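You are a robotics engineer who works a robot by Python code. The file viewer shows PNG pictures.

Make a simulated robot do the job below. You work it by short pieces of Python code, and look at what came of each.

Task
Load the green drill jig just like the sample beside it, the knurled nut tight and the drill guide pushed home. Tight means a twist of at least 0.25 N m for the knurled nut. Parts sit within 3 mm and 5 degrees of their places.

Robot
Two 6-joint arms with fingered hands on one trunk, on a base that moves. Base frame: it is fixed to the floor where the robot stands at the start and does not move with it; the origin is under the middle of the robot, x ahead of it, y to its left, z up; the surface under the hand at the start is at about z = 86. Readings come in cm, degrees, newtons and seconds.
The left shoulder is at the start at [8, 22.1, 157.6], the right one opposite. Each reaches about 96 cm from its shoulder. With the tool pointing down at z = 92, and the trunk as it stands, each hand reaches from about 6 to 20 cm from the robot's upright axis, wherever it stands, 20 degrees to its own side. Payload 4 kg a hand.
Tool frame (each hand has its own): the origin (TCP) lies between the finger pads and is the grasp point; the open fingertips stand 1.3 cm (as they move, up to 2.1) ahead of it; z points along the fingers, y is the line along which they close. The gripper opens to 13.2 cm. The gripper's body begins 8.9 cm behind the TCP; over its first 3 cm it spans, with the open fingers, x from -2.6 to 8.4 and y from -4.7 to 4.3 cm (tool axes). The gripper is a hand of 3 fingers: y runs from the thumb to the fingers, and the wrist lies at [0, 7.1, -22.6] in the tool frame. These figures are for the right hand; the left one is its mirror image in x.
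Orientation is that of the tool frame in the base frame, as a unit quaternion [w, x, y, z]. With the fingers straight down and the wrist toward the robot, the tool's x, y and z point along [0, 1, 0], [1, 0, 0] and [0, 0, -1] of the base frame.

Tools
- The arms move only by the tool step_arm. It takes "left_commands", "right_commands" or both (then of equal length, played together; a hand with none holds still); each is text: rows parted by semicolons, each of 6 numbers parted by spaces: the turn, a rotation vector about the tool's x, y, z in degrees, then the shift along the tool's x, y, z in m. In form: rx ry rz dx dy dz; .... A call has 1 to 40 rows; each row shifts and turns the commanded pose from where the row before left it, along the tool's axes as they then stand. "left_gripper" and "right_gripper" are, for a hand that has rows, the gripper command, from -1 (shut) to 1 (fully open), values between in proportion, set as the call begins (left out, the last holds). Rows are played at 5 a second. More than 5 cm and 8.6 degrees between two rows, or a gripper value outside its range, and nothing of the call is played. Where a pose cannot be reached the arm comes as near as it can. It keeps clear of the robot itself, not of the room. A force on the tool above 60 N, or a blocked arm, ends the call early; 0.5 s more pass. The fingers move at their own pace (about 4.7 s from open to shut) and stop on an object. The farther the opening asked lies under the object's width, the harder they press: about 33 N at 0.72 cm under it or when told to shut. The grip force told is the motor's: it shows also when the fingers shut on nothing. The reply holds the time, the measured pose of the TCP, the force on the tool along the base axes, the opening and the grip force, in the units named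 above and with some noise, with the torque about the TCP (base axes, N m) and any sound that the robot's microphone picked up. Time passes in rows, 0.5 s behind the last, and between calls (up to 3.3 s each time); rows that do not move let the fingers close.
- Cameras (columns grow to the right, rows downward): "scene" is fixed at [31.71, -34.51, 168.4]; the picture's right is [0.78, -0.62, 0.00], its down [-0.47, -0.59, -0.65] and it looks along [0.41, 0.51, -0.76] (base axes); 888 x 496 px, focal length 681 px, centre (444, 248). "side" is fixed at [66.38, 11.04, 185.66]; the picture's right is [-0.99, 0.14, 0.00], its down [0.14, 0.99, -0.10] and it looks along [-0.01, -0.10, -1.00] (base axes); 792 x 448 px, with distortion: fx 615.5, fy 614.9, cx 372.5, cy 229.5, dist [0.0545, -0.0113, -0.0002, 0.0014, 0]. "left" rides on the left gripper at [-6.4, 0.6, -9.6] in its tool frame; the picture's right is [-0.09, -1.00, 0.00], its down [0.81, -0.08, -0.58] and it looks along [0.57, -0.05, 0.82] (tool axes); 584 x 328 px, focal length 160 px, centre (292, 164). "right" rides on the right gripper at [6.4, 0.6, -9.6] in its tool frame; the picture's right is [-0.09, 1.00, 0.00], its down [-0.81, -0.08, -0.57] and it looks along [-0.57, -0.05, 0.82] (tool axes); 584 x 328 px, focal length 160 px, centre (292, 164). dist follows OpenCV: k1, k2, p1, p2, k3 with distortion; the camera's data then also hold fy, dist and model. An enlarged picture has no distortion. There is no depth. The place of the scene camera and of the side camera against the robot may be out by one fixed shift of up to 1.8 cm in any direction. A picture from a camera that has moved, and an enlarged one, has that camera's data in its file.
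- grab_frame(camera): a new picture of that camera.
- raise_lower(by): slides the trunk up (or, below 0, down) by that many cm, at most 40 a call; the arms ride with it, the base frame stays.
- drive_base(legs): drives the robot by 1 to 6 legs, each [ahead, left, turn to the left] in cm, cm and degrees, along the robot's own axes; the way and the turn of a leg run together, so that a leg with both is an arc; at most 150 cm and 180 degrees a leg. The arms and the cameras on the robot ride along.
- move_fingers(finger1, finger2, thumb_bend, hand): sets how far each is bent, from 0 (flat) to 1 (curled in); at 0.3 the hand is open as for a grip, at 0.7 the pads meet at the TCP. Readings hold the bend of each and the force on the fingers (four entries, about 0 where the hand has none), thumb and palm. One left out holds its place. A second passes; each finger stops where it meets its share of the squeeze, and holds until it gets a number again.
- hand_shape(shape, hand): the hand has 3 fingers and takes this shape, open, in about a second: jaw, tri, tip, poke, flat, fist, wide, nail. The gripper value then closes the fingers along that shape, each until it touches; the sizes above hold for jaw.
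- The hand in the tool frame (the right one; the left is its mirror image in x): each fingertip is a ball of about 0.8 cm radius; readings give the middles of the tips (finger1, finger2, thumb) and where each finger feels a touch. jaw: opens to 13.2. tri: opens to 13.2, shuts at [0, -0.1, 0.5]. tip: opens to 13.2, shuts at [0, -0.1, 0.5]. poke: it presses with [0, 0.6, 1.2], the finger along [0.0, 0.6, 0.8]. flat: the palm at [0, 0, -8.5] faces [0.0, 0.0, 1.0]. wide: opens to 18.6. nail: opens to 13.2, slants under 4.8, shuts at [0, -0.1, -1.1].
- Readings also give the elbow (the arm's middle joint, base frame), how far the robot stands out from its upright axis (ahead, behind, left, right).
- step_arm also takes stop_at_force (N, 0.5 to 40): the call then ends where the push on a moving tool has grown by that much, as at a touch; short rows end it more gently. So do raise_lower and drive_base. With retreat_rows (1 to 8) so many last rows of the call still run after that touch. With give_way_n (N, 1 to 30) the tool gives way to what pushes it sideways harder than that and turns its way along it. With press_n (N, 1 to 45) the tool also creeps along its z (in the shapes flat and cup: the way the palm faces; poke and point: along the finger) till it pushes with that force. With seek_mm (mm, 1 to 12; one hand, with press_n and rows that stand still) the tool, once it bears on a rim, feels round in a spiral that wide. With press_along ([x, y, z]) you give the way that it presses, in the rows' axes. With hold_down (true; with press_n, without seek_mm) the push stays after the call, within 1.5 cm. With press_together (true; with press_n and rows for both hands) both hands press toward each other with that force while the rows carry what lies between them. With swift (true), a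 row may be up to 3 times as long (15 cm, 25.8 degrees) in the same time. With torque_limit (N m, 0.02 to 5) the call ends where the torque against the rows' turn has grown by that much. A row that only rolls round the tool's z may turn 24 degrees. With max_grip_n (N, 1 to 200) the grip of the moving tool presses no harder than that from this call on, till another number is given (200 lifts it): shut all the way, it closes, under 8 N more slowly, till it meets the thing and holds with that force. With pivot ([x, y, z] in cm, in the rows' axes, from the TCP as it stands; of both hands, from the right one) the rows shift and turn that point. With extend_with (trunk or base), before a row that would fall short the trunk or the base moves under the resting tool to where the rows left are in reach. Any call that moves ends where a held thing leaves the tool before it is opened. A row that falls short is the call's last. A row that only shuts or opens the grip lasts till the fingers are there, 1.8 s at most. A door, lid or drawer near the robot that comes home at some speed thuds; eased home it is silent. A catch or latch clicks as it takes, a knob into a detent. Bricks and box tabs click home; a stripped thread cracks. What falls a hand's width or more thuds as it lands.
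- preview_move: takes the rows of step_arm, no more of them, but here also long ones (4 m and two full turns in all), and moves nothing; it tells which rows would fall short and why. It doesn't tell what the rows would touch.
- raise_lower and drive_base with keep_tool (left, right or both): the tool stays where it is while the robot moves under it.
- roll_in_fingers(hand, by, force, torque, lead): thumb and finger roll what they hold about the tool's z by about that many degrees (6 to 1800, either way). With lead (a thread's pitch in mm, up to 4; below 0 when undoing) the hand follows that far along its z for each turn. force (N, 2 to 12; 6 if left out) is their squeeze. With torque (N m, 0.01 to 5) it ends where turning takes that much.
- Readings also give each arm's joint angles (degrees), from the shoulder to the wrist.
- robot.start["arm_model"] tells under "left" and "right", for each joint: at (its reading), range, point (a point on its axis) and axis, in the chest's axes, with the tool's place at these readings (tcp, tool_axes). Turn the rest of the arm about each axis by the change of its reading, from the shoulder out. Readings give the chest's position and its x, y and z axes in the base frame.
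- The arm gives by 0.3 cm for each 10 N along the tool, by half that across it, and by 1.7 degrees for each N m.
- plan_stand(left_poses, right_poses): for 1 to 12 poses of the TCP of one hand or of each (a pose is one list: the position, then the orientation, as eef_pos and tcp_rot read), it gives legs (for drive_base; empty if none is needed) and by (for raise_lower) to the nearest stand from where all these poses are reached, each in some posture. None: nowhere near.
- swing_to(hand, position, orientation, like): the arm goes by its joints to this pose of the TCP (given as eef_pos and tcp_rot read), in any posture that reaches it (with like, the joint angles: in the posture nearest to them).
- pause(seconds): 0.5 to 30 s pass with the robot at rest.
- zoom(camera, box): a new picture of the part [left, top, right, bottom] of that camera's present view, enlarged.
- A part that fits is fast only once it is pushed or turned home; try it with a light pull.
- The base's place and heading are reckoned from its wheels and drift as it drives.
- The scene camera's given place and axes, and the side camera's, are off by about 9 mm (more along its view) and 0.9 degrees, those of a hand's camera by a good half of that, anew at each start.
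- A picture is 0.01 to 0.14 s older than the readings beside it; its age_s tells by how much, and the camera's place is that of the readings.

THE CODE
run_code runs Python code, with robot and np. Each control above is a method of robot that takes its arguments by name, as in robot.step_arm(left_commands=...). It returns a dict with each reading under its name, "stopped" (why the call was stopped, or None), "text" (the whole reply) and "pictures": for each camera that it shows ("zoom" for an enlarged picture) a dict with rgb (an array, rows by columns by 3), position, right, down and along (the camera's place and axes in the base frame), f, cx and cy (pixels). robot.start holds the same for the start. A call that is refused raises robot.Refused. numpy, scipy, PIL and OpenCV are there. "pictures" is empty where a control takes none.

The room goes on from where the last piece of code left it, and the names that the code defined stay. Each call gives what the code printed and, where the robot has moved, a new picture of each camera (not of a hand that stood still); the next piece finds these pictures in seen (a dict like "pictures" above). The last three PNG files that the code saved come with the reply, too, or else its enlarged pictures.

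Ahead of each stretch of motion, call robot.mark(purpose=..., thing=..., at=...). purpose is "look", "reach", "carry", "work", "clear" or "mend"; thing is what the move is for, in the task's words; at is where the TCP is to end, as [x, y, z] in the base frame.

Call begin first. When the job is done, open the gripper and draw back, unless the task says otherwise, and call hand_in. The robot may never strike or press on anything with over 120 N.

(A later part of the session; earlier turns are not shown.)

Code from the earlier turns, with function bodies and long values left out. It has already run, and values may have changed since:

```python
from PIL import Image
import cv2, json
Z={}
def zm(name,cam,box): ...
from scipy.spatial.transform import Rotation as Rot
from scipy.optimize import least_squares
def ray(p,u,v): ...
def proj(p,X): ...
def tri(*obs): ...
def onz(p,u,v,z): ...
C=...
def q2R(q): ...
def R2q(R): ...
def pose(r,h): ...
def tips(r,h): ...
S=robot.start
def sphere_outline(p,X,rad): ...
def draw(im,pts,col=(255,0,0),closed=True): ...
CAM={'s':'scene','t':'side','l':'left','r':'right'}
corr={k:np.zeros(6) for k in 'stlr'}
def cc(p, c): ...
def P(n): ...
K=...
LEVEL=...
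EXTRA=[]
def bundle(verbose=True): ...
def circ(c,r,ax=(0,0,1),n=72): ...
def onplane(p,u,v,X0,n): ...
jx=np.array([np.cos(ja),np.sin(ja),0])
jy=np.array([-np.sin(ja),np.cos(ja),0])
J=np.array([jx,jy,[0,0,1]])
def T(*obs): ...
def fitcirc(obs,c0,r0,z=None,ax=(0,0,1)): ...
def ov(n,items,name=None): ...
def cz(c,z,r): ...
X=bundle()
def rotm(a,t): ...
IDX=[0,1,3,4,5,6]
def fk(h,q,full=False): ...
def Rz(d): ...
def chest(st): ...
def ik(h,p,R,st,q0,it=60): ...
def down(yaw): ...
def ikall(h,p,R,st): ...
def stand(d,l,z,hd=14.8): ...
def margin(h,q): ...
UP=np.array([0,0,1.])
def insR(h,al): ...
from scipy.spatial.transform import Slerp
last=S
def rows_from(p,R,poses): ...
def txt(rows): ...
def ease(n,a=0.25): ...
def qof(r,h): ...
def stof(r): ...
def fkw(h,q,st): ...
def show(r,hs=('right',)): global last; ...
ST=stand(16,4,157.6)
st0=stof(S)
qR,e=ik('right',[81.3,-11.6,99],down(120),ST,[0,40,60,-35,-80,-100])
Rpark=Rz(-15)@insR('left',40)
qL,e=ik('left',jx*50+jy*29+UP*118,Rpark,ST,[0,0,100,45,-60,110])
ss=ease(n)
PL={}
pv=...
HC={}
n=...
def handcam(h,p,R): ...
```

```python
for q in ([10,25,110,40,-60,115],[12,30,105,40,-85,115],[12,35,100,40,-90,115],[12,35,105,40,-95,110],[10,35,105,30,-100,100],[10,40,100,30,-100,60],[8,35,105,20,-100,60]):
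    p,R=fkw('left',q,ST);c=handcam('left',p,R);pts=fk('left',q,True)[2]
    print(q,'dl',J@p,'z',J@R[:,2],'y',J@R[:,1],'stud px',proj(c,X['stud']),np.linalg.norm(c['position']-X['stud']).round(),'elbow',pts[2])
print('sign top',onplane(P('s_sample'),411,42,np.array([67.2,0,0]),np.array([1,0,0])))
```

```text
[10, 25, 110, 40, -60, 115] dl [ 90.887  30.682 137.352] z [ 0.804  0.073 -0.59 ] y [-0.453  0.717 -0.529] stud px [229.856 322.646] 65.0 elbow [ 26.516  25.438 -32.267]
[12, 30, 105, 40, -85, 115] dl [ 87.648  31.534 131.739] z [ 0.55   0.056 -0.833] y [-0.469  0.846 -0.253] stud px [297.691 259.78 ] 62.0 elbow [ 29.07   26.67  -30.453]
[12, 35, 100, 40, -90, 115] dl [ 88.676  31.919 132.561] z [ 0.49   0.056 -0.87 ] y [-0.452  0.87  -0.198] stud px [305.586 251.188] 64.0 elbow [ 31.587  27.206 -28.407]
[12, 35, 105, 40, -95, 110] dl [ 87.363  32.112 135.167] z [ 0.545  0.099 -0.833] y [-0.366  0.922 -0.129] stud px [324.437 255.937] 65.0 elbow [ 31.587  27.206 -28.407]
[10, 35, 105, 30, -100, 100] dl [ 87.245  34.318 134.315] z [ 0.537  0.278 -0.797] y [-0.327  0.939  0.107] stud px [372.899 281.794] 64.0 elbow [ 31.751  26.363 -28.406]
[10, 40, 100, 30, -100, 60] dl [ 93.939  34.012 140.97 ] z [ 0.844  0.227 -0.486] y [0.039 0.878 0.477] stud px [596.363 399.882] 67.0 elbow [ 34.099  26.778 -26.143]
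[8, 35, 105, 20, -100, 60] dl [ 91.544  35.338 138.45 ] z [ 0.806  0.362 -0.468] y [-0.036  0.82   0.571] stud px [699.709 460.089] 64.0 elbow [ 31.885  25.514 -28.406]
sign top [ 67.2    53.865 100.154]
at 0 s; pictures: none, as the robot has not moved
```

```python
qL=np.array([12,30,105,40,-85,115.])
n=18;ss=ease(n);PL={}
for h,q1 in (('left',qL),('right',qR)):
    q0=qof(S,h);p0,R0_=pose(S,h);pm,Rm=fkw(h,q0,st0)
    PL[h]=[]
    for s in ss:
        p,R=fkw(h,q0+(q1-q0)*s,st0);PL[h].append((p+(p0-pm)*(1-s),R))
    print(h,np.array([p for p,_ in PL[h]])[::2].round(1).tolist())
    rw=rows_from(p0,R0_,PL[h]);print(np.linalg.norm(rw[:,:3],axis=1).max(),np.linalg.norm(rw[:,3:],axis=1).max())
lc=txt(rows_from(*pose(S,'left'),PL['left']));rc=txt(rows_from(*pose(S,'right'),PL['right']))
pv=robot.preview_move(left_commands=lc,right_commands=rc);print(pv['text'])
if 'fall short:' not in pv['text'] or 'row' not in pv['text'].split('fingertips')[0].replace('all rows','').replace('no row',''):
    robot.mark(purpose='reach',thing='black locator',at=[81.3,-11.6,99])
    r=show(robot.step_arm(left_commands=lc,right_commands=rc,right_gripper=0.06),('left','right'))
    if r['stopped'] is None:
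        x0,y0,h0=r['robot x, y, heading'];th=ST[2]-h0
        dv=Rz(-(h0+th/2))@np.array([ST[0]-x0,ST[1]-y0,0])/np.sinc(np.radians(th/2)/np.pi);print(dv,th)
        r=show(robot.drive_base(legs=[[float(dv[0]),float(dv[1]),float(th)]]),('left','right'));print(r['text'])
```

```text
left [[63.2, 27.3, 98.9], [66.3, 28.2, 100.5], [70.4, 29.8, 103.9], [73.3, 31.1, 108.3], [74.8, 31.9, 113.1], [75.2, 31.9, 118.0], [74.6, 31.1, 122.9], [73.2, 29.4, 127.9], [72.0, 27.9, 131.0]]
9.923111632622394 0.028584139747216724
right [[62.3, -28.2, 98.5], [63.2, -28.3, 97.9], [64.1, -28.5, 97.3], [64.5, -28.8, 97.0], [64.2, -29.5, 97.0], [63.4, -30.6, 97.1], [62.2, -32.1, 97.5], [60.8, -34.1, 98.2], [59.8, -35.6, 98.8]]
7.741272864636956 0.012998169933614995
every row is in reach
left fingertips at the last pose, as now bent (base frame): [[69.0, 34.5, 130.2], [67.3, 33.2, 129.0], [75.1, 21.3, 133.5]]
right fingertips at the last pose, as now bent (base frame): [[56.3, -29.1, 98.6], [58.6, -28.5, 98.6], [61.4, -43.2, 98.7]]
Traceback (most recent call last):
  File "code22", line 15, in <module>
    r=show(robot.step_arm(left_commands=lc,right_commands=rc,right_gripper=0.06),('left','right'))
           ~~~~~~~~~~~~~~^^^^^^^^^^^^^^^^^^^^^^^^^^^^^^^^^^^^^^^^^^^^^^^^^^^^^^^
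Refused: row 4 steps farther than a row can; nothing moved
at 0 s; pictures: scene, side
```

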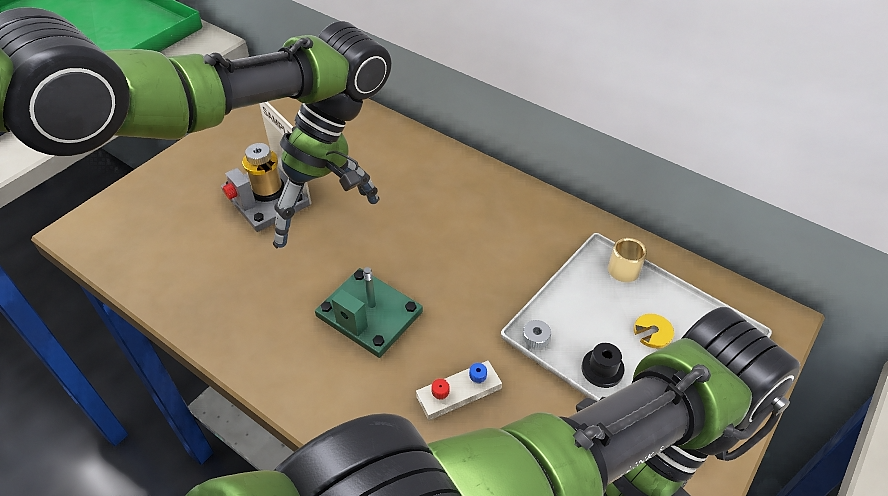

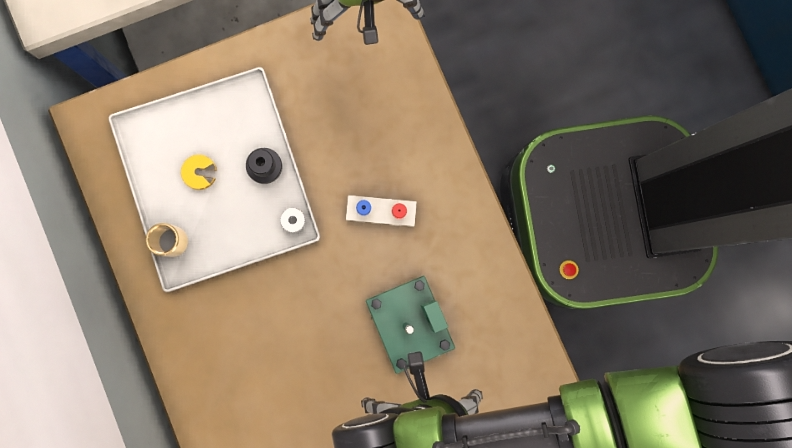

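```python
n=22;ss=ease(n);PL={}
for h,q1 in (('left',qL),('right',qR)):
    q0=qof(S,h);p0,R0_=pose(S,h);pm,Rm=fkw(h,q0,st0);pe=fkw(h,q1,st0)[0]
    PL[h]=[]
    for s in ss:
        p,R=fkw(h,q0+(q1-q0)*s,st0);PL[h].append((p+(p0-pm)*(1-s),R))
lc=txt(rows_from(*pose(S,'left'),PL['left']));rc=txt(rows_from(*pose(S,'right'),PL['right']))
robot.mark(purpose='reach',thing='black locator',at=[81.3,-11.6,99])
r=show(robot.step_arm(left_commands=lc,right_commands=rc,right_gripper=0.06),('left','right'))
if r['stopped'] is None:
    x0,y0,h0=r['robot x, y, heading'];th=ST[2]-h0
    dv=Rz(-(h0+th/2))@np.array([ST[0]-x0,ST[1]-y0,0])/np.sinc(np.radians(th/2)/np.pi);print(dv,th)
    r=show(robot.drive_base(legs=[[float(dv[0]),float(dv[1]),float(th)]]),('left','right'));print(r['text'])
```

```text
t 5.7 stopped None chest [0.51, 0.1, 157.55] [-0.35, 0.08, 0.4]
left [ 71.44  27.66 131.94] yaw 118.8 z [ 0.548  0.059 -0.835] F [-0.1, -0.6, 0.6] M [0.0, 0.0, 0.0] open 13.19 grip 0.2 [0.0, 0.1, 0.0, 0.0, 0.1, 0.0] 
  tips [[-1.17, 7.45, 0.62], [1.19, 7.41, 0.47], [-0.02, -7.51, 0.37]] q [ 12.2  30.  106.4  40.1 -86.2 115.4]
right [ 59.48 -35.92  99.05] yaw 105.3 z [ 0.001 -0.004 -1.   ] F [-0.2, -0.2, -0.9] M [0.01, 0.01, 0.01] open 6.95 grip 0.1 [0.1, 0.1, 0.1, 0.1, 0.2, 0.0] 
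  tips [[1.18, 4.2, 0.57], [-1.11, 4.21, 0.55], [0.01, -4.36, 0.27]] q [   8.1   18.2   76.1  -37.2  -78.5 -110.8]
{"left joints allow a turn about the tool's z of": [40.0, -50.0], "right joints allow a turn about the tool's z of": [80.0, -50.0]}
[15.75   5.864  0.   ] 14.4
t 8.1 stopped None chest [14.33, 7.51, 157.65] [14.39, 7.29, 14.1]
left [ 76.35  51.51 132.09] yaw 132.9 z [ 0.521  0.186 -0.833] F [0.6, -0.6, 0.2] M [-0.02, -0.02, 0.01] open 13.19 grip 0.1 [0.0, 0.0, 0.0, 0.1, 0.0, 0.0] 
  tips [[-1.17, 7.45, 0.62], [1.19, 7.41, 0.47], [-0.02, -7.51, 0.37]] q [ 12.4  29.9 106.5  40.4 -86.  115.4]
right [ 80.31 -12.84  99.14] yaw 119.3 z [ 0.001 -0.004 -1.   ] F [0.5, -1.1, -0.2] M [0.0, 0.0, 0.04] open 6.95 grip 0.1 [0.0, 0.1, 0.0, 0.1, 0.1, 0.0] 
  tips [[1.18, 4.2, 0.57], [-1.11, 4.21, 0.55], [0.01, -4.36, 0.27]] q [   8.1   18.1   76.3  -37.2  -78.6 -110.9]
time: 8.1
left_eef_pos: [76.35, 51.51, 132.09]
left_tcp_rot: [0.288, -0.381, 0.878, -0.019]
left_wrist_force: [0.6, -0.6, 0.2]
left_moment: [-0.02, -0.02, 0.01]
left_opening: 13.19
left_finger_force: 0.1
left_shape: jaw
left_bend: [0.3, 0.3, 0.3]
left_finger forces: [0.0, 0.0, 0.0, 0.1, 0.0, 0.0]
left_fingertips: [[-1.17, 7.45, 0.62], [1.19, 7.41, 0.47], [-0.02, -7.51, 0.37]]
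left_joint angles: [12.4, 29.9, 0.0, 106.5, 40.4, -86.0, 115.4]
left_elbow: [36.03, 40.86, 126.87]
right_eef_pos: [80.31, -12.84, 99.14]
right_tcp_rot: [0.0, -0.253, 0.968, -0.002]
right_wrist_force: [0.5, -1.1, -0.2]
right_moment: [0.0, 0.0, 0.04]
right_opening: 6.95
right_finger_force: 0.1
right_shape: jaw
right_bend: [0.49, 0.49, 0.49]
right_finger forces: [0.0, 0.1, 0.0, 0.1, 0.1, 0.0]
right_fingertips: [[1.18, 4.2, 0.57], [-1.11, 4.21, 0.55], [0.01, -4.36, 0.27]]
right_joint angles: [8.1, 18.1, 0.0, 76.3, -37.2, -78.6, -110.9]
right_elbow: [42.21, -10.53, 123.26]
trunk travel left (down, up): [-82.8, 1.2]
robot x, y, heading: [14.39, 7.29, 14.1]
stands out: [76.5, 29.0, 38.3, 43.5]
chest position: [14.33, 7.51, 157.65]
chest axes: [[0.9698, 0.244, -0.0023], [-0.244, 0.9698, 0.0003], [0.0023, 0.0002, 1.0]]
at 8 s; pictures: scene, right, left, side
```

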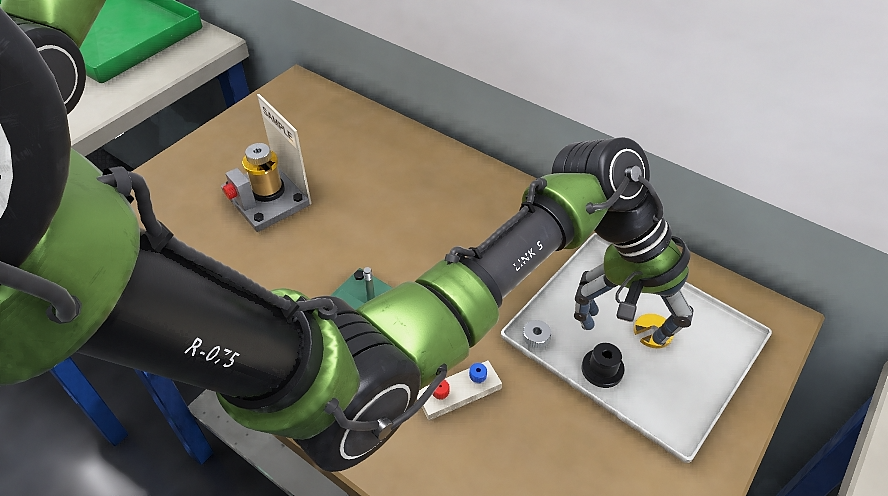

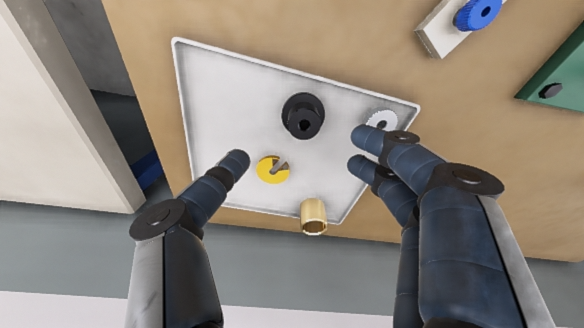

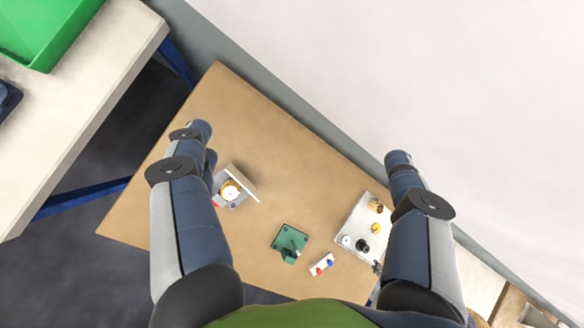

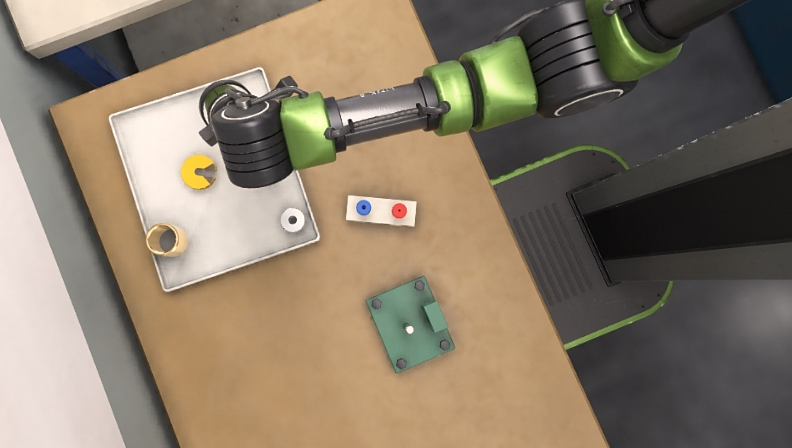

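```python
R1=last
zm('r1_a','right',[210,85,430,245]);zm('r1_b','right',[400,0,584,115]);zm('s1_h','scene',[555,270,705,395]);zm('l1_a','left',[255,195,395,285]);zm('l1_b','left',[180,160,280,216])
def marks(n,keys,tp=None,sc=1):
    im=Z[n]['rgb'].copy();p=P(n)
    if sc!=1: im=cv2.resize(im,None,fx=sc,fy=sc,interpolation=cv2.INTER_CUBIC)
    for k in keys:
        uv=proj(p,X[k])*sc
        if 0<uv[0]<im.shape[1] and 0<uv[1]<im.shape[0]:
            cv2.drawMarker(im,tuple(np.round(uv).astype(int)),(255,0,255),cv2.MARKER_CROSS,7,1);print(n,k,uv.round(1))
    if tp is not None:
        for Y in tp: draw(im,sphere_outline(p,Y,0.8)*sc);print(n,'tip',(proj(p,Y)*sc).round(1))
    return im
def sv(im,n): Image.fromarray(im).save(n+'.png')
sv(marks('r1_a',X,tips(R1,'right'),2),'o1');sv(marks('r1_b',X,None,2),'o2');sv(marks('s1_h',X,tips(R1,'right')),'o3')
```

```text
r1_a nut [831.6 185.5]
r1_a loc [524.5 193.5]
r1_a brass [564.8 591.7]
r1_a w1 [460.6 362.3]
r1_a w2 [394.  319.4]
r1_a w3 [421.1 368.9]
r1_a w4 [396.3 352.7]
r1_a tip [763.1 223.6]
r1_a tip [744.1 335.2]
r1_a tip [273.6 329.6]
r1_b D [946.1 552.4]
r1_b blue [563.9 140.5]
r1_b r3 [226.  228.7]
r1_b r4 [331. 383.]
r1_b pl4 [796.9 600.9]
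s1_h nut [ 76.5 241.8]
s1_h loc [354.9 334.3]
s1_h w1 [466.1 217.6]
s1_h w2 [519.6 289. ]
s1_h w3 [512.7 227.4]
s1_h w4 [532.6 254.8]
s1_h tip [272.1 229.2]
s1_h tip [289.  173.3]
s1_h tip [554.2 279.3]
at 8 s; pictures: o1.png, o2.png, o3.png
```

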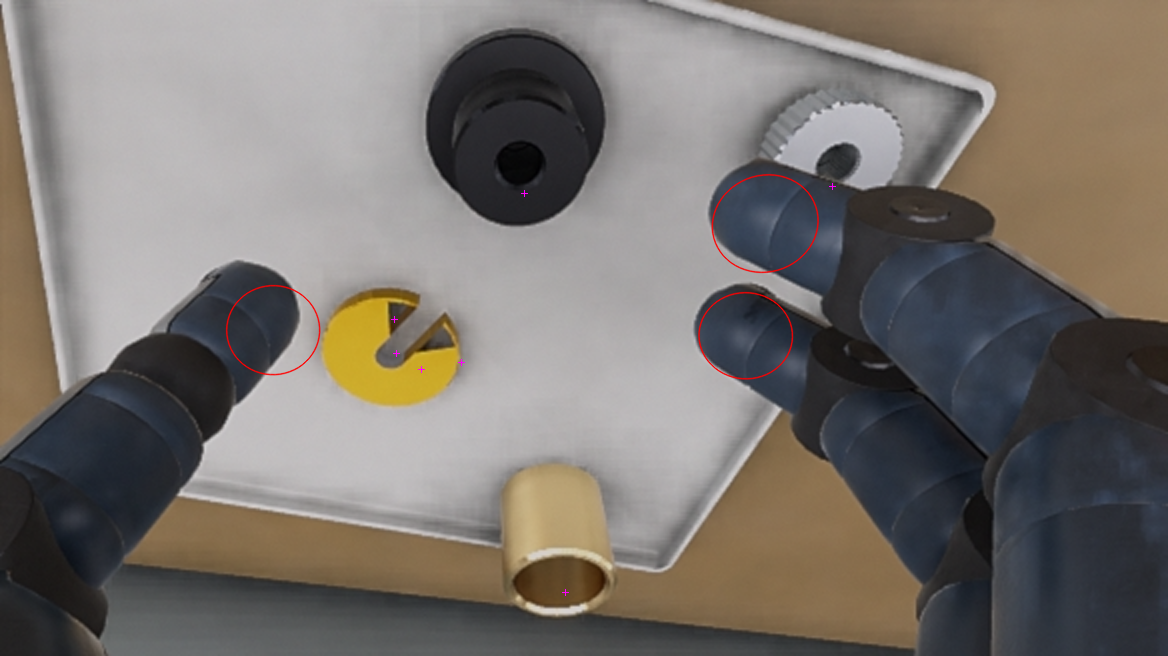

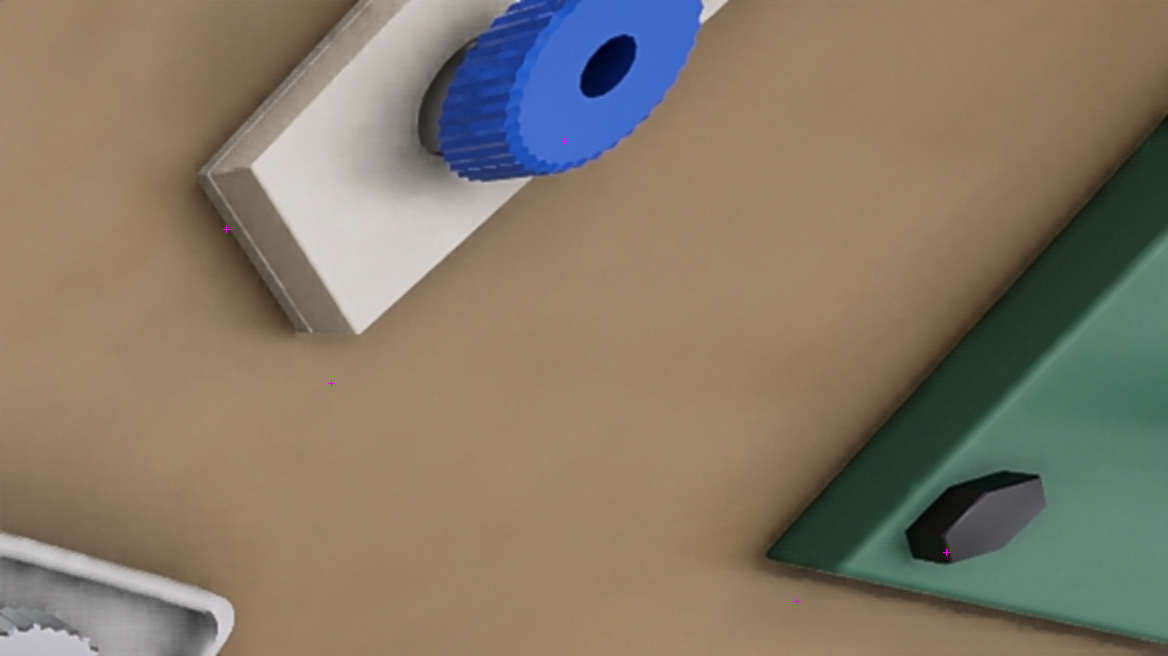

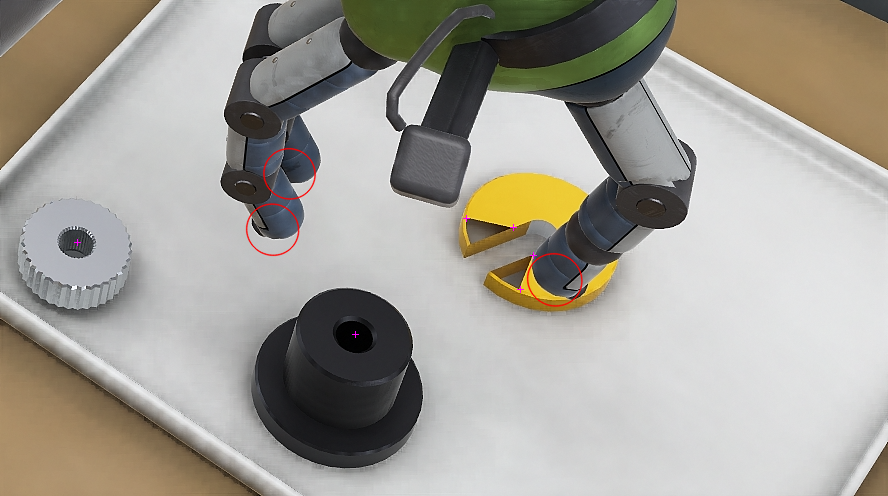

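```python
sv(marks('l1_a',X,None,2),'o1');sv(marks('l1_b',X,None,2),'o2');zm('s1_sample','scene',[190,130,340,240])
print({k:v for k,v in Z['s1_h'].items() if k!='rgb'})
print(Z['r1_a']['position'],Z['r1_b']['position'],seen['right']['position'])
```

```text
l1_a A [299.  248.6]
l1_a B [222.9 375.7]
l1_a C [378.1 443.3]
l1_a D [449.3 321.4]
l1_a stud [395.3 428.5]
l1_a red [546.2 565.1]
l1_a blue [626.6 500.9]
l1_a nut [740.9 327.8]
l1_a loc [890.2 396.8]
l1_a brass [988.  97.]
l1_a blk1 [282.2 479.8]
l1_a blk2 [351.8 507.7]
l1_a blk3 [374.6 469. ]
l1_a blk4 [305.4 440.1]
l1_a r1 [473.8 540.1]
l1_a r2 [504.1 589.1]
l1_a r3 [655.5 468.1]
l1_a r4 [628.4 419.2]
l1_a tray_c [965.8 527.6]
l1_a pl1 [291.8 210. ]
l1_a pl2 [187.9 382.7]
l1_a pl3 [378.7 464.2]
l1_a pl4 [473.9 300.7]
l1_a w1 [929.2 241.7]
l1_a w2 [946.  283.4]
l1_a w3 [950.  243.1]
l1_a w4 [955.9 259.2]
l1_b snut [595.4 382.3]
l1_b sbolt [629.  530.2]
l1_b sb1 [501.6 555.7]
l1_b sb2 [564.7 494.5]
l1_b sb3 [375.4 449.8]
l1_b sb4 [443.2 388.1]
{'position': array([ 31.71, -34.51, 168.4 ]), 'right': array([ 0.782, -0.623,  0.   ]), 'down': array([-0.472, -0.593, -0.652]), 'along': array([ 0.406,  0.51 , -0.758]), 'f': 2703.7, 'cx': -294.0, 'cy': -87.3, 'age_s': 0.044}
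[ 74.42 -15.64 108.79] [ 74.42 -15.64 108.79] [ 74.42 -15.64 108.79]
at 8 s; pictures: o1.png, o2.png, s1_sample.png
```

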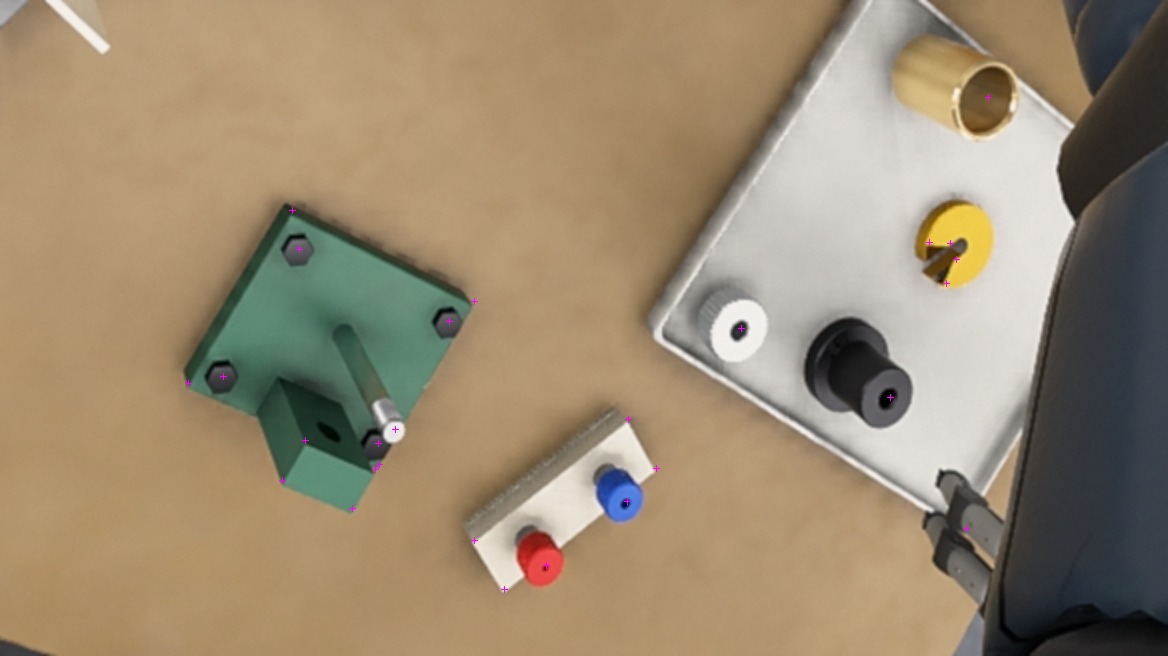

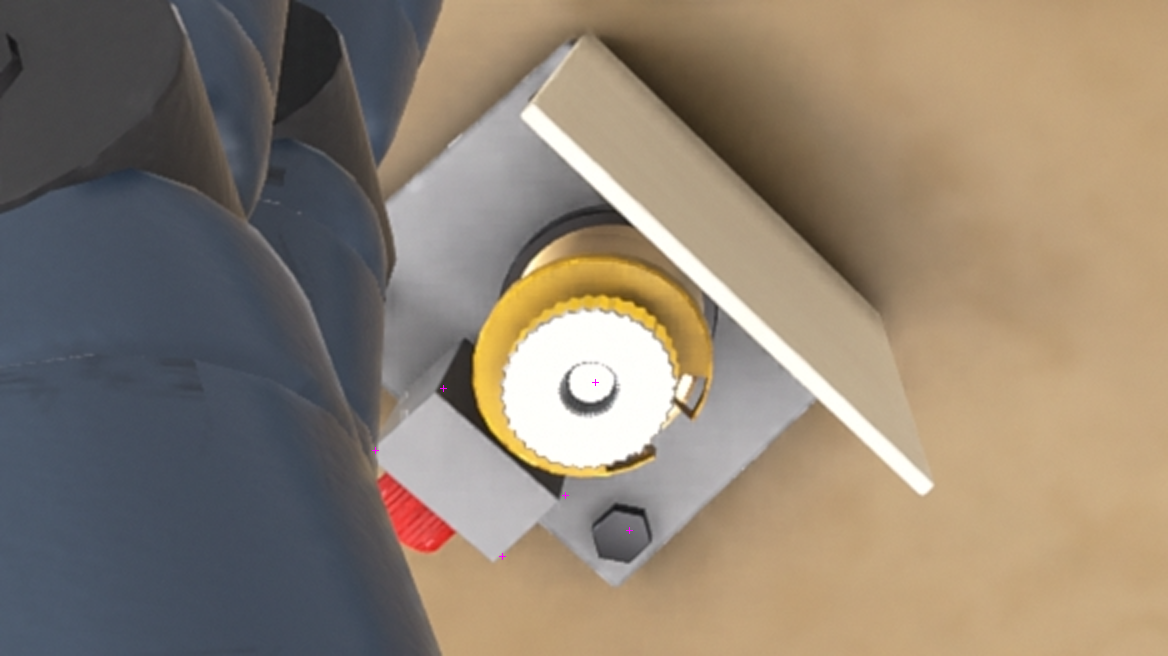

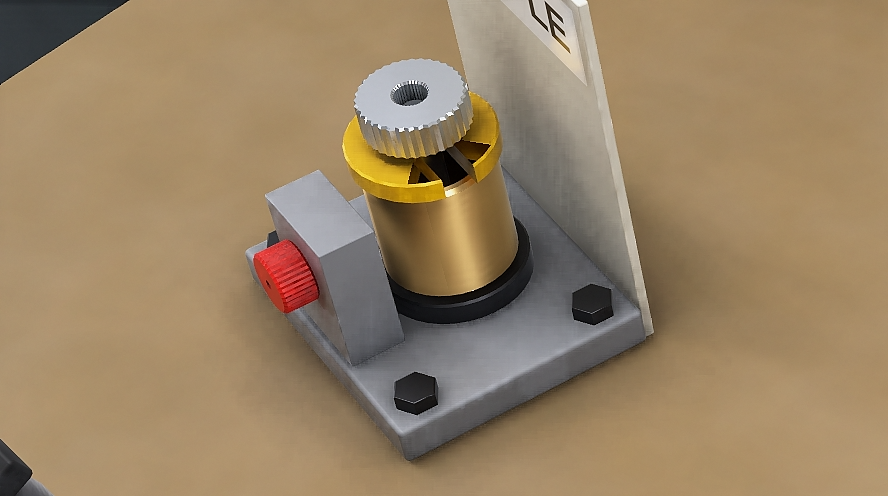

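```python
def add(n,d,sc=1,s=1.0):
    for k,(u,v) in d.items():
        C.setdefault(k,[]); C[k]=[o for o in C[k] if o[0]!=n]+[(n,(u+.5)/sc-.5,(v+.5)/sc-.5,s)]
add('r1_a',dict(nut=(838,163),loc=(520.5,163),brass=(560,581),w1=(455,345),w2=(388,304),w3=(415,352),w4=(391,337)),2)
add('r1_b',dict(blue=(608,66),r3=(252,167),r4=(359,333),D=(995,518)),2,1.5)
add('l1_a',dict(A=(297.5,250),B=(222,378),D=(447.5,323),stud=(393.5,431),red=(544.5,568),blue=(625,503),nut=(739,330),loc=(888,399),brass=(985,100),blk1=(281,482),blk2=(351,511),r2=(503,591),r3=(654,470)),2)
add('l1_b',dict(snut=(589,388),sbolt=(621,536),sb1=(495,562),sb2=(558,500),sb4=(437,394)),2)
t1=tips(R1,'right')
K=K[:13]+[('r1_a',760/2,211/2,t1[0],4),('r1_a',740/2,328/2,t1[1],4),('r1_a',252/2,310/2,t1[2],4),('s1_h',277,213,t1[0],4),('s1_h',294,158,t1[1],4),('s1_h',559,269,t1[2],4)]
GP={}  # picture -> (pose group, hand)
for n in Z:
    if n[0] in 'lr': GP[n]=('0' if n[1]=='_' else n.split('_')[0][1:])+n[0]
KG={'s_lh':'0l','t_lh':'0l','t_rh':'0r','s1_h':'1r'}
RD={'0':S,'1':R1}
off=np.zeros(3)
def bundle(verbose=True,keys=None):
    global off,PN
    for n in Z:
        if n[0] in 'lr' and n not in GP: GP[n]=n.split('_')[0][1:]+n[0]
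    names=list(C);used=set(o[0] for k in names for o in C[k])|set(o[0] for o in K)
    groups=sorted(set(GP[n] for n in used if n in GP)|set(KG.values()))
    x0=np.concatenate([corr[k] for k in 'stlr']+[np.zeros(3),off]+[X[k] if k in X else tri(*[(P(n),u,v) for n,u,v,*_ in C[k]])[0] for k in names]+[np.zeros(6*len(groups))])
    o2=30+3*len(names)
    def res(x,ret=False):
        cs={k:x[6*i:6*i+6] for i,k in enumerate('stlr')};sh=x[24:27];of=x[27:30];Xs={k:x[30+3*i:33+3*i] for i,k in enumerate(names)}
        r=[sh/1.0,of/np.array([.3,.3,.3])];info=[];TF={}
        for i,g in enumerate(groups):
            e=x[o2+6*i:o2+6*i+6];r+=[e[:3]/0.04,e[3:]/0.12]
            p=np.array(RD[g[:-1]][CAM[g[-1]]+'_eef_pos']);Rg=Rot.from_rotvec(np.radians(e[3:])).as_matrix();tg=p-Rg@p+e[:3]
            if g[:-1]=='0':
                Ro=Rz(of[2]);c=np.array([14,7,0.]);Rg,tg=Ro@Rg,Ro@(tg-c)+c+[of[0],of[1],0]
            TF[g]=(Rg,tg)
        cache={}
        def G(n):
            if n not in cache:
                q=cc(Z[n],cs[n[0]])
                if n in GP:
                    Rg,tg=TF[GP[n]];q['position']=Rg@q['position']+tg
                    for a in ('right','down','along'): q[a]=Rg@q[a]
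                cache[n]=q
            return cache[n]
        for k,n in (('s','s_jig'),('t','t_jig')):
            M=np.array([Z[n]['right'],Z[n]['down'],Z[n]['along']])
            r+= [(cs[k][:3]-M@sh)/np.array([.6,.6,.9]),cs[k][3:]/0.6]
        for k in 'lr': r+=[cs[k][:3]/0.4,cs[k][3:]/0.4]
        for n,u,v,Y,s in K:
            Rg,tg=TF[GP.get(n) or KG[n]];Y=Rg@Y+tg
            s=max(s,0.13*Z[n]['f']/((Y-Z[n]['position'])@Z[n]['along']))
            e=proj(G(n),Y)-[u,v]; r.append(e/s); info.append(('K',n,e))
        for k in names:
            for n,u,v,*s in C[k]:
                e=proj(G(n),Xs[k])-[u,v]; r.append(e/((s[0] if s else 1.5)*(2.5 if k[:2] in('pl','tr') else 1))); info.append((k,n,e))
        for L in LEVEL:
            zz=np.array([Xs[k][2] for k in L]); r.append((zz-zz.mean())/0.03)
        for f in EXTRA: r.append(np.atleast_1d(f(Xs,G)))
        if ret: return cs,Xs,info,of
        return np.concatenate(r)
    s=least_squares(res,x0,loss='soft_l1',f_scale=2,max_nfev=25)
    cs,Xs,info,off=res(s.x,True); corr.update(cs)
    sd=np.sqrt(np.diag(np.linalg.inv(s.jac.T@s.jac)))
    if verbose:
        for i,k in enumerate(cs): print(k,cs[k],sd[6*i:6*i+6])
        print('off',off)
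        for i,k in enumerate(names):
            if k in (keys or ['stud','loc','nut','brass','red','w1','w2','blk1','blk2','A','C']): print(k,Xs[k],'sd',sd[30+3*i:33+3*i])
        print('cost',s.cost,[ (a,b,e.round(1).tolist()) for a,b,e in info if np.abs(e).max()>3])
    return Xs
X=bundle()
```

```text
s [ 1.068 -0.152 -1.242  0.128  0.777  0.486] [0.277 0.323 0.146 0.187 0.163 0.112]
t [-1.07  -0.75   0.298 -0.179  0.628  0.401] [0.421 0.459 0.141 0.266 0.247 0.131]
l [-0.575  0.216 -0.343 -0.355 -0.316  0.063] [0.093 0.078 0.089 0.146 0.177 0.138]
r [-0.362 -0.06   0.537 -0.124 -0.349 -0.346] [0.076 0.083 0.094 0.263 0.218 0.176]
off [-0.455 -0.047 -0.154]
A [63.588 22.438 88.16 ] sd [0.092 0.082 0.099]
C [58.948 10.909 88.168] sd [0.09  0.088 0.101]
stud [61.985 16.838 95.791] sd [0.086 0.087 0.109]
red [60.431 -1.107 89.971] sd [0.082 0.081 0.098]
nut [77.289 -2.266 88.324] sd [0.083 0.08  0.117]
loc [ 80.767 -11.859  90.478] sd [0.091 0.08  0.129]
brass [96.912 -1.849 91.249] sd [0.103 0.093 0.135]
blk1 [56.172 17.523 93.192] sd [0.089 0.09  0.094]
blk2 [57.228 13.523 93.191] sd [0.087 0.091 0.097]
w1 [ 89.689 -10.111  87.288] sd [0.098 0.085 0.131]
w2 [ 88.78  -13.349  87.297] sd [0.099 0.085 0.131]
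cost 27.956099416964484 [('K', 'r_a', [1.2, -3.3]), ('K', 'r_a', [-1.4, -3.4]), ('K', 'r_b', [-15.0, -8.6]), ('K', 'l_a', [1.0, 3.1]), ('K', 'l_b', [4.2, 3.9]), ('K', 's_lh', [1.9, 4.0]), ('K', 't_lh', [-3.7, -3.0]), ('K', 't_rh', [-0.3, 4.3]), ('K', 'r1_a', [3.8, 6.0]), ('K', 's1_h', [-1.4, -5.9])]
at 8 s; pictures: none, as the robot has not moved
```

```python
def bez(pts,t):
    pts=[np.array(p,float) for p in pts]
    while len(pts)>1: pts=[a*(1-t)+b*t for a,b in zip(pts,pts[1:])]
    return pts[0]
def plan(h,wps,R1_=None,v=3.5,w=7.0,rad=4,rspan=(0,1),start=None,nmin=2):
    p0,R0_=start or pose(last,h);R1_=R0_ if R1_ is None else R1_
    W=[p0]+[np.array(p,float) for p in wps];poly=[W[0]]
    for a,b,c in zip(W,W[1:],W[2:]):
        la,lc_=np.linalg.norm(a-b),np.linalg.norm(c-b)
        poly+=[bez([b+(a-b)*min(.5,rad/la),b,b+(c-b)*min(.5,rad/lc_)],t) for t in np.linspace(0,1,12)]
    poly=np.array(poly+[W[-1]]);L=np.r_[0,np.cumsum(np.linalg.norm(np.diff(poly,axis=0),axis=1))]+np.arange(len(poly))*1e-9
    ang=np.degrees(Rot.from_matrix(R0_.T@R1_).magnitude())
    n=max(nmin,int(np.ceil(1.25*max(L[-1]/v,ang/w/(rspan[1]-rspan[0])))))
    sl=Slerp([0,1],Rot.from_matrix([R0_,R1_]))
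    return [(np.array([np.interp(s*L[-1],L,poly[:,i]) for i in range(3)]),sl(np.clip((s-rspan[0])/(rspan[1]-rspan[0]),0,1)).as_matrix()) for s in ease(n)]
def go(h,wps,R=None,grip=None,v=3.5,w=7.0,rad=4,rspan=(0,1),check=True,**kw):
    ps=plan(h,wps,R,v,w,rad,rspan);t=txt(rows_from(*pose(last,h),ps))
    a={h+'_commands':t}
    if check:
        pv=robot.preview_move(**a)
        if 'every row is in reach' not in pv['text']: raise RuntimeError(pv['text'])
    if grip is not None: a[h+'_gripper']=grip
    return show(robot.step_arm(**a,**kw),(h,))
def gv(o): return o/13.2*2-1
ZR='0 0 0 0 0 0'
def still(n): return '; '.join([ZR]*n)
def L(p): return [round(float(v),2) for v in p]
Rg=down(120);pg=np.array([*X['loc'][:2],89.8])-0.09*Rg[:,1]
robot.mark(purpose='reach',thing='black locator',at=L(pg))
r=go('right',[pg+[0,0,4],pg],Rg,v=2.2);print(pg)
RD['2']=r;zm('r2_a','right',[200,70,420,230]);zm('s2_h','scene',[540,305,680,415])
sv(marks('r2_a',X,tips(r,'right'),2),'o1');sv(marks('s2_h',X,tips(r,'right')),'o2')
```

```text
t 9.8 stopped None chest [14.51, 7.56, 157.56] [14.38, 7.29, 14.1]
right [ 80.98 -12.01  89.88] yaw 119.8 z [ 0.  0. -1.] F [0.0, 0.2, 0.8] M [0.01, 0.03, 0.0] open 6.95 grip 0.1 [0.1, 0.0, 0.0, 0.0, 0.0, 0.1] 
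  tips [[1.18, 4.2, 0.57], [-1.11, 4.21, 0.55], [0.01, -4.36, 0.27]] q [  7.2  22.5  53.9 -40.7 -64.8 -98.7]
{"right joints allow a turn about the tool's z of": [50.0, -50.0]}
[ 80.812 -11.937  89.8  ]
r2_a nut [1068.2  361.6]
r2_a loc [551.3 389.9]
r2_a w1 [459.  580.2]
r2_a w2 [356.6 526.1]
r2_a w3 [401.3 587.5]
r2_a w4 [363.4 567.5]
r2_a tip [787.7 277.7]
r2_a tip [769.6 391.9]
r2_a tip [290.  384.1]
s2_h nut [116.6 117.1]
s2_h loc [432.6 222.8]
s2_h w1 [559.3  89.5]
s2_h w2 [620.1 170.4]
s2_h w3 [612.2 100.6]
s2_h w4 [634.8 131.6]
s2_h tip [288.8 231.5]
s2_h tip [306.2 171.3]
s2_h tip [580.3 283.1]
at 10 s; pictures: scene, right, side, s2_h.png, o1.png, o2.png
```

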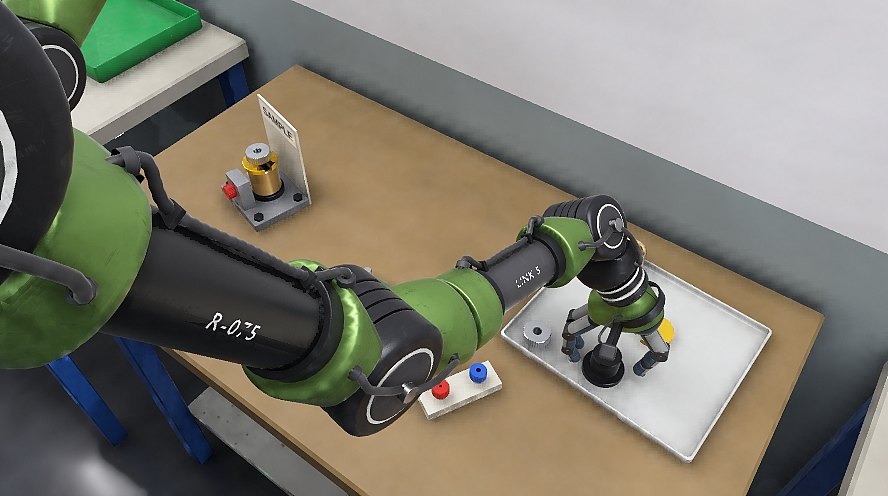

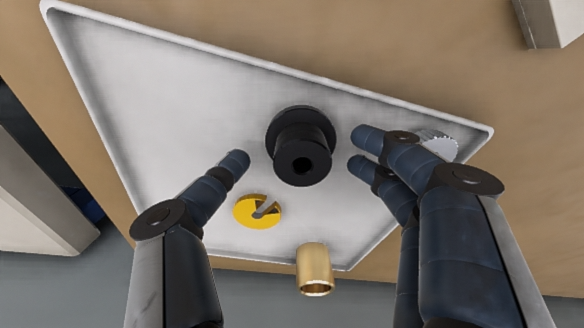

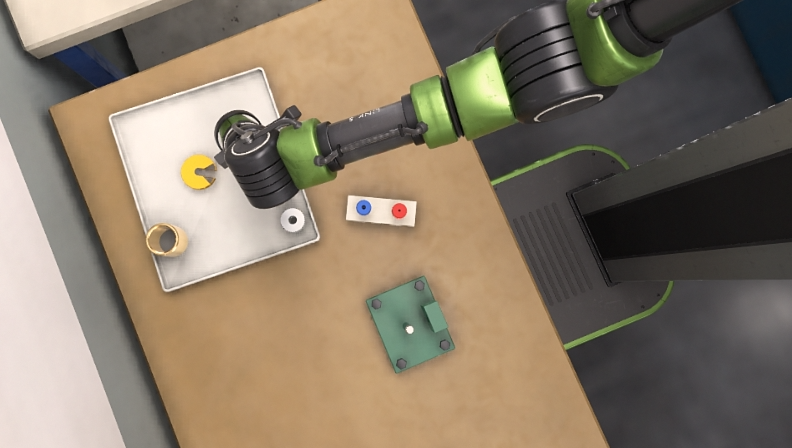

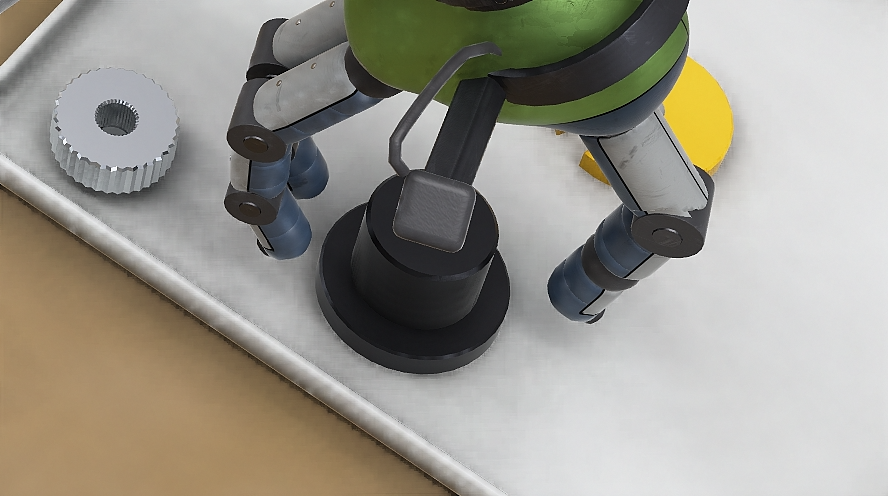

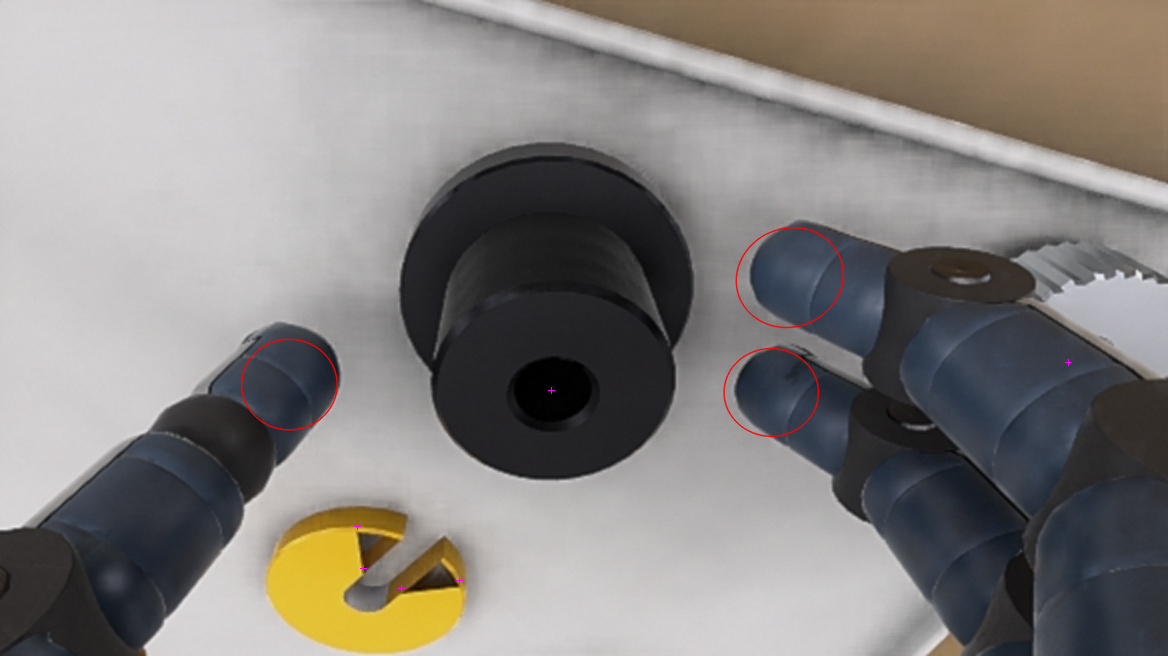

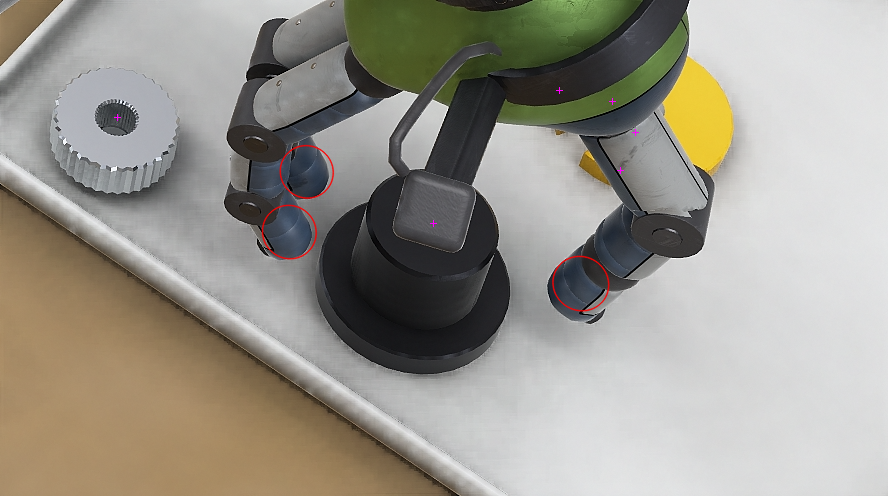

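```python
add('r2_a',dict(loc=(553,392),w1=(458,587),w2=(356,529),w3=(400,593),w4=(363,571)),2)
r=show(robot.step_arm(right_commands=ZR,right_gripper=-1,max_grip_n=20))
RD['3']=r;zm('r3_a','right',[200,70,420,230])
sv(marks('r3_a',X,tips(r,'right'),2),'o1')
```

```text
t 12.3 stopped None chest [14.52, 7.57, 157.56] [14.38, 7.29, 14.1]
right [ 80.82 -12.03  89.79] yaw 119.8 z [ 0.  0. -1.] F [-0.7, 0.2, 1.2] M [0.05, -0.01, 0.0] open 3.15 grip 13.8 [6.3, 7.4, 0.0, 0.0, 12.7, 0.1] 
  tips [[1.31, 2.24, 0.45], [-1.19, 2.52, 0.45], [-0.01, -2.43, 0.37]] q [  7.3  22.5  53.8 -40.7 -64.7 -98.7]
{'left_mean force': [0.07, 0.04, 0.06], 'right_mean force': [0.16, 0.27, 0.0], 'right_touch': [[0.8, 1.77, 0.56], [-0.9, 1.96, 0.53], [-0.01, -1.81, 0.42]], "right joints allow a turn about the tool's z of": [50.0, -50.0]}
r3_a nut [1069.   365.3]
r3_a loc [554.3 394.4]
r3_a w1 [460.6 583. ]
r3_a w2 [358.3 529.2]
r3_a w3 [402.8 590.3]
r3_a w4 [365.  570.4]
r3_a tip [673.8 277.1]
r3_a tip [682.1 399.5]
r3_a tip [404.  368.3]
at 12 s; pictures: scene, right, side, r3_a.png, o1.png
```

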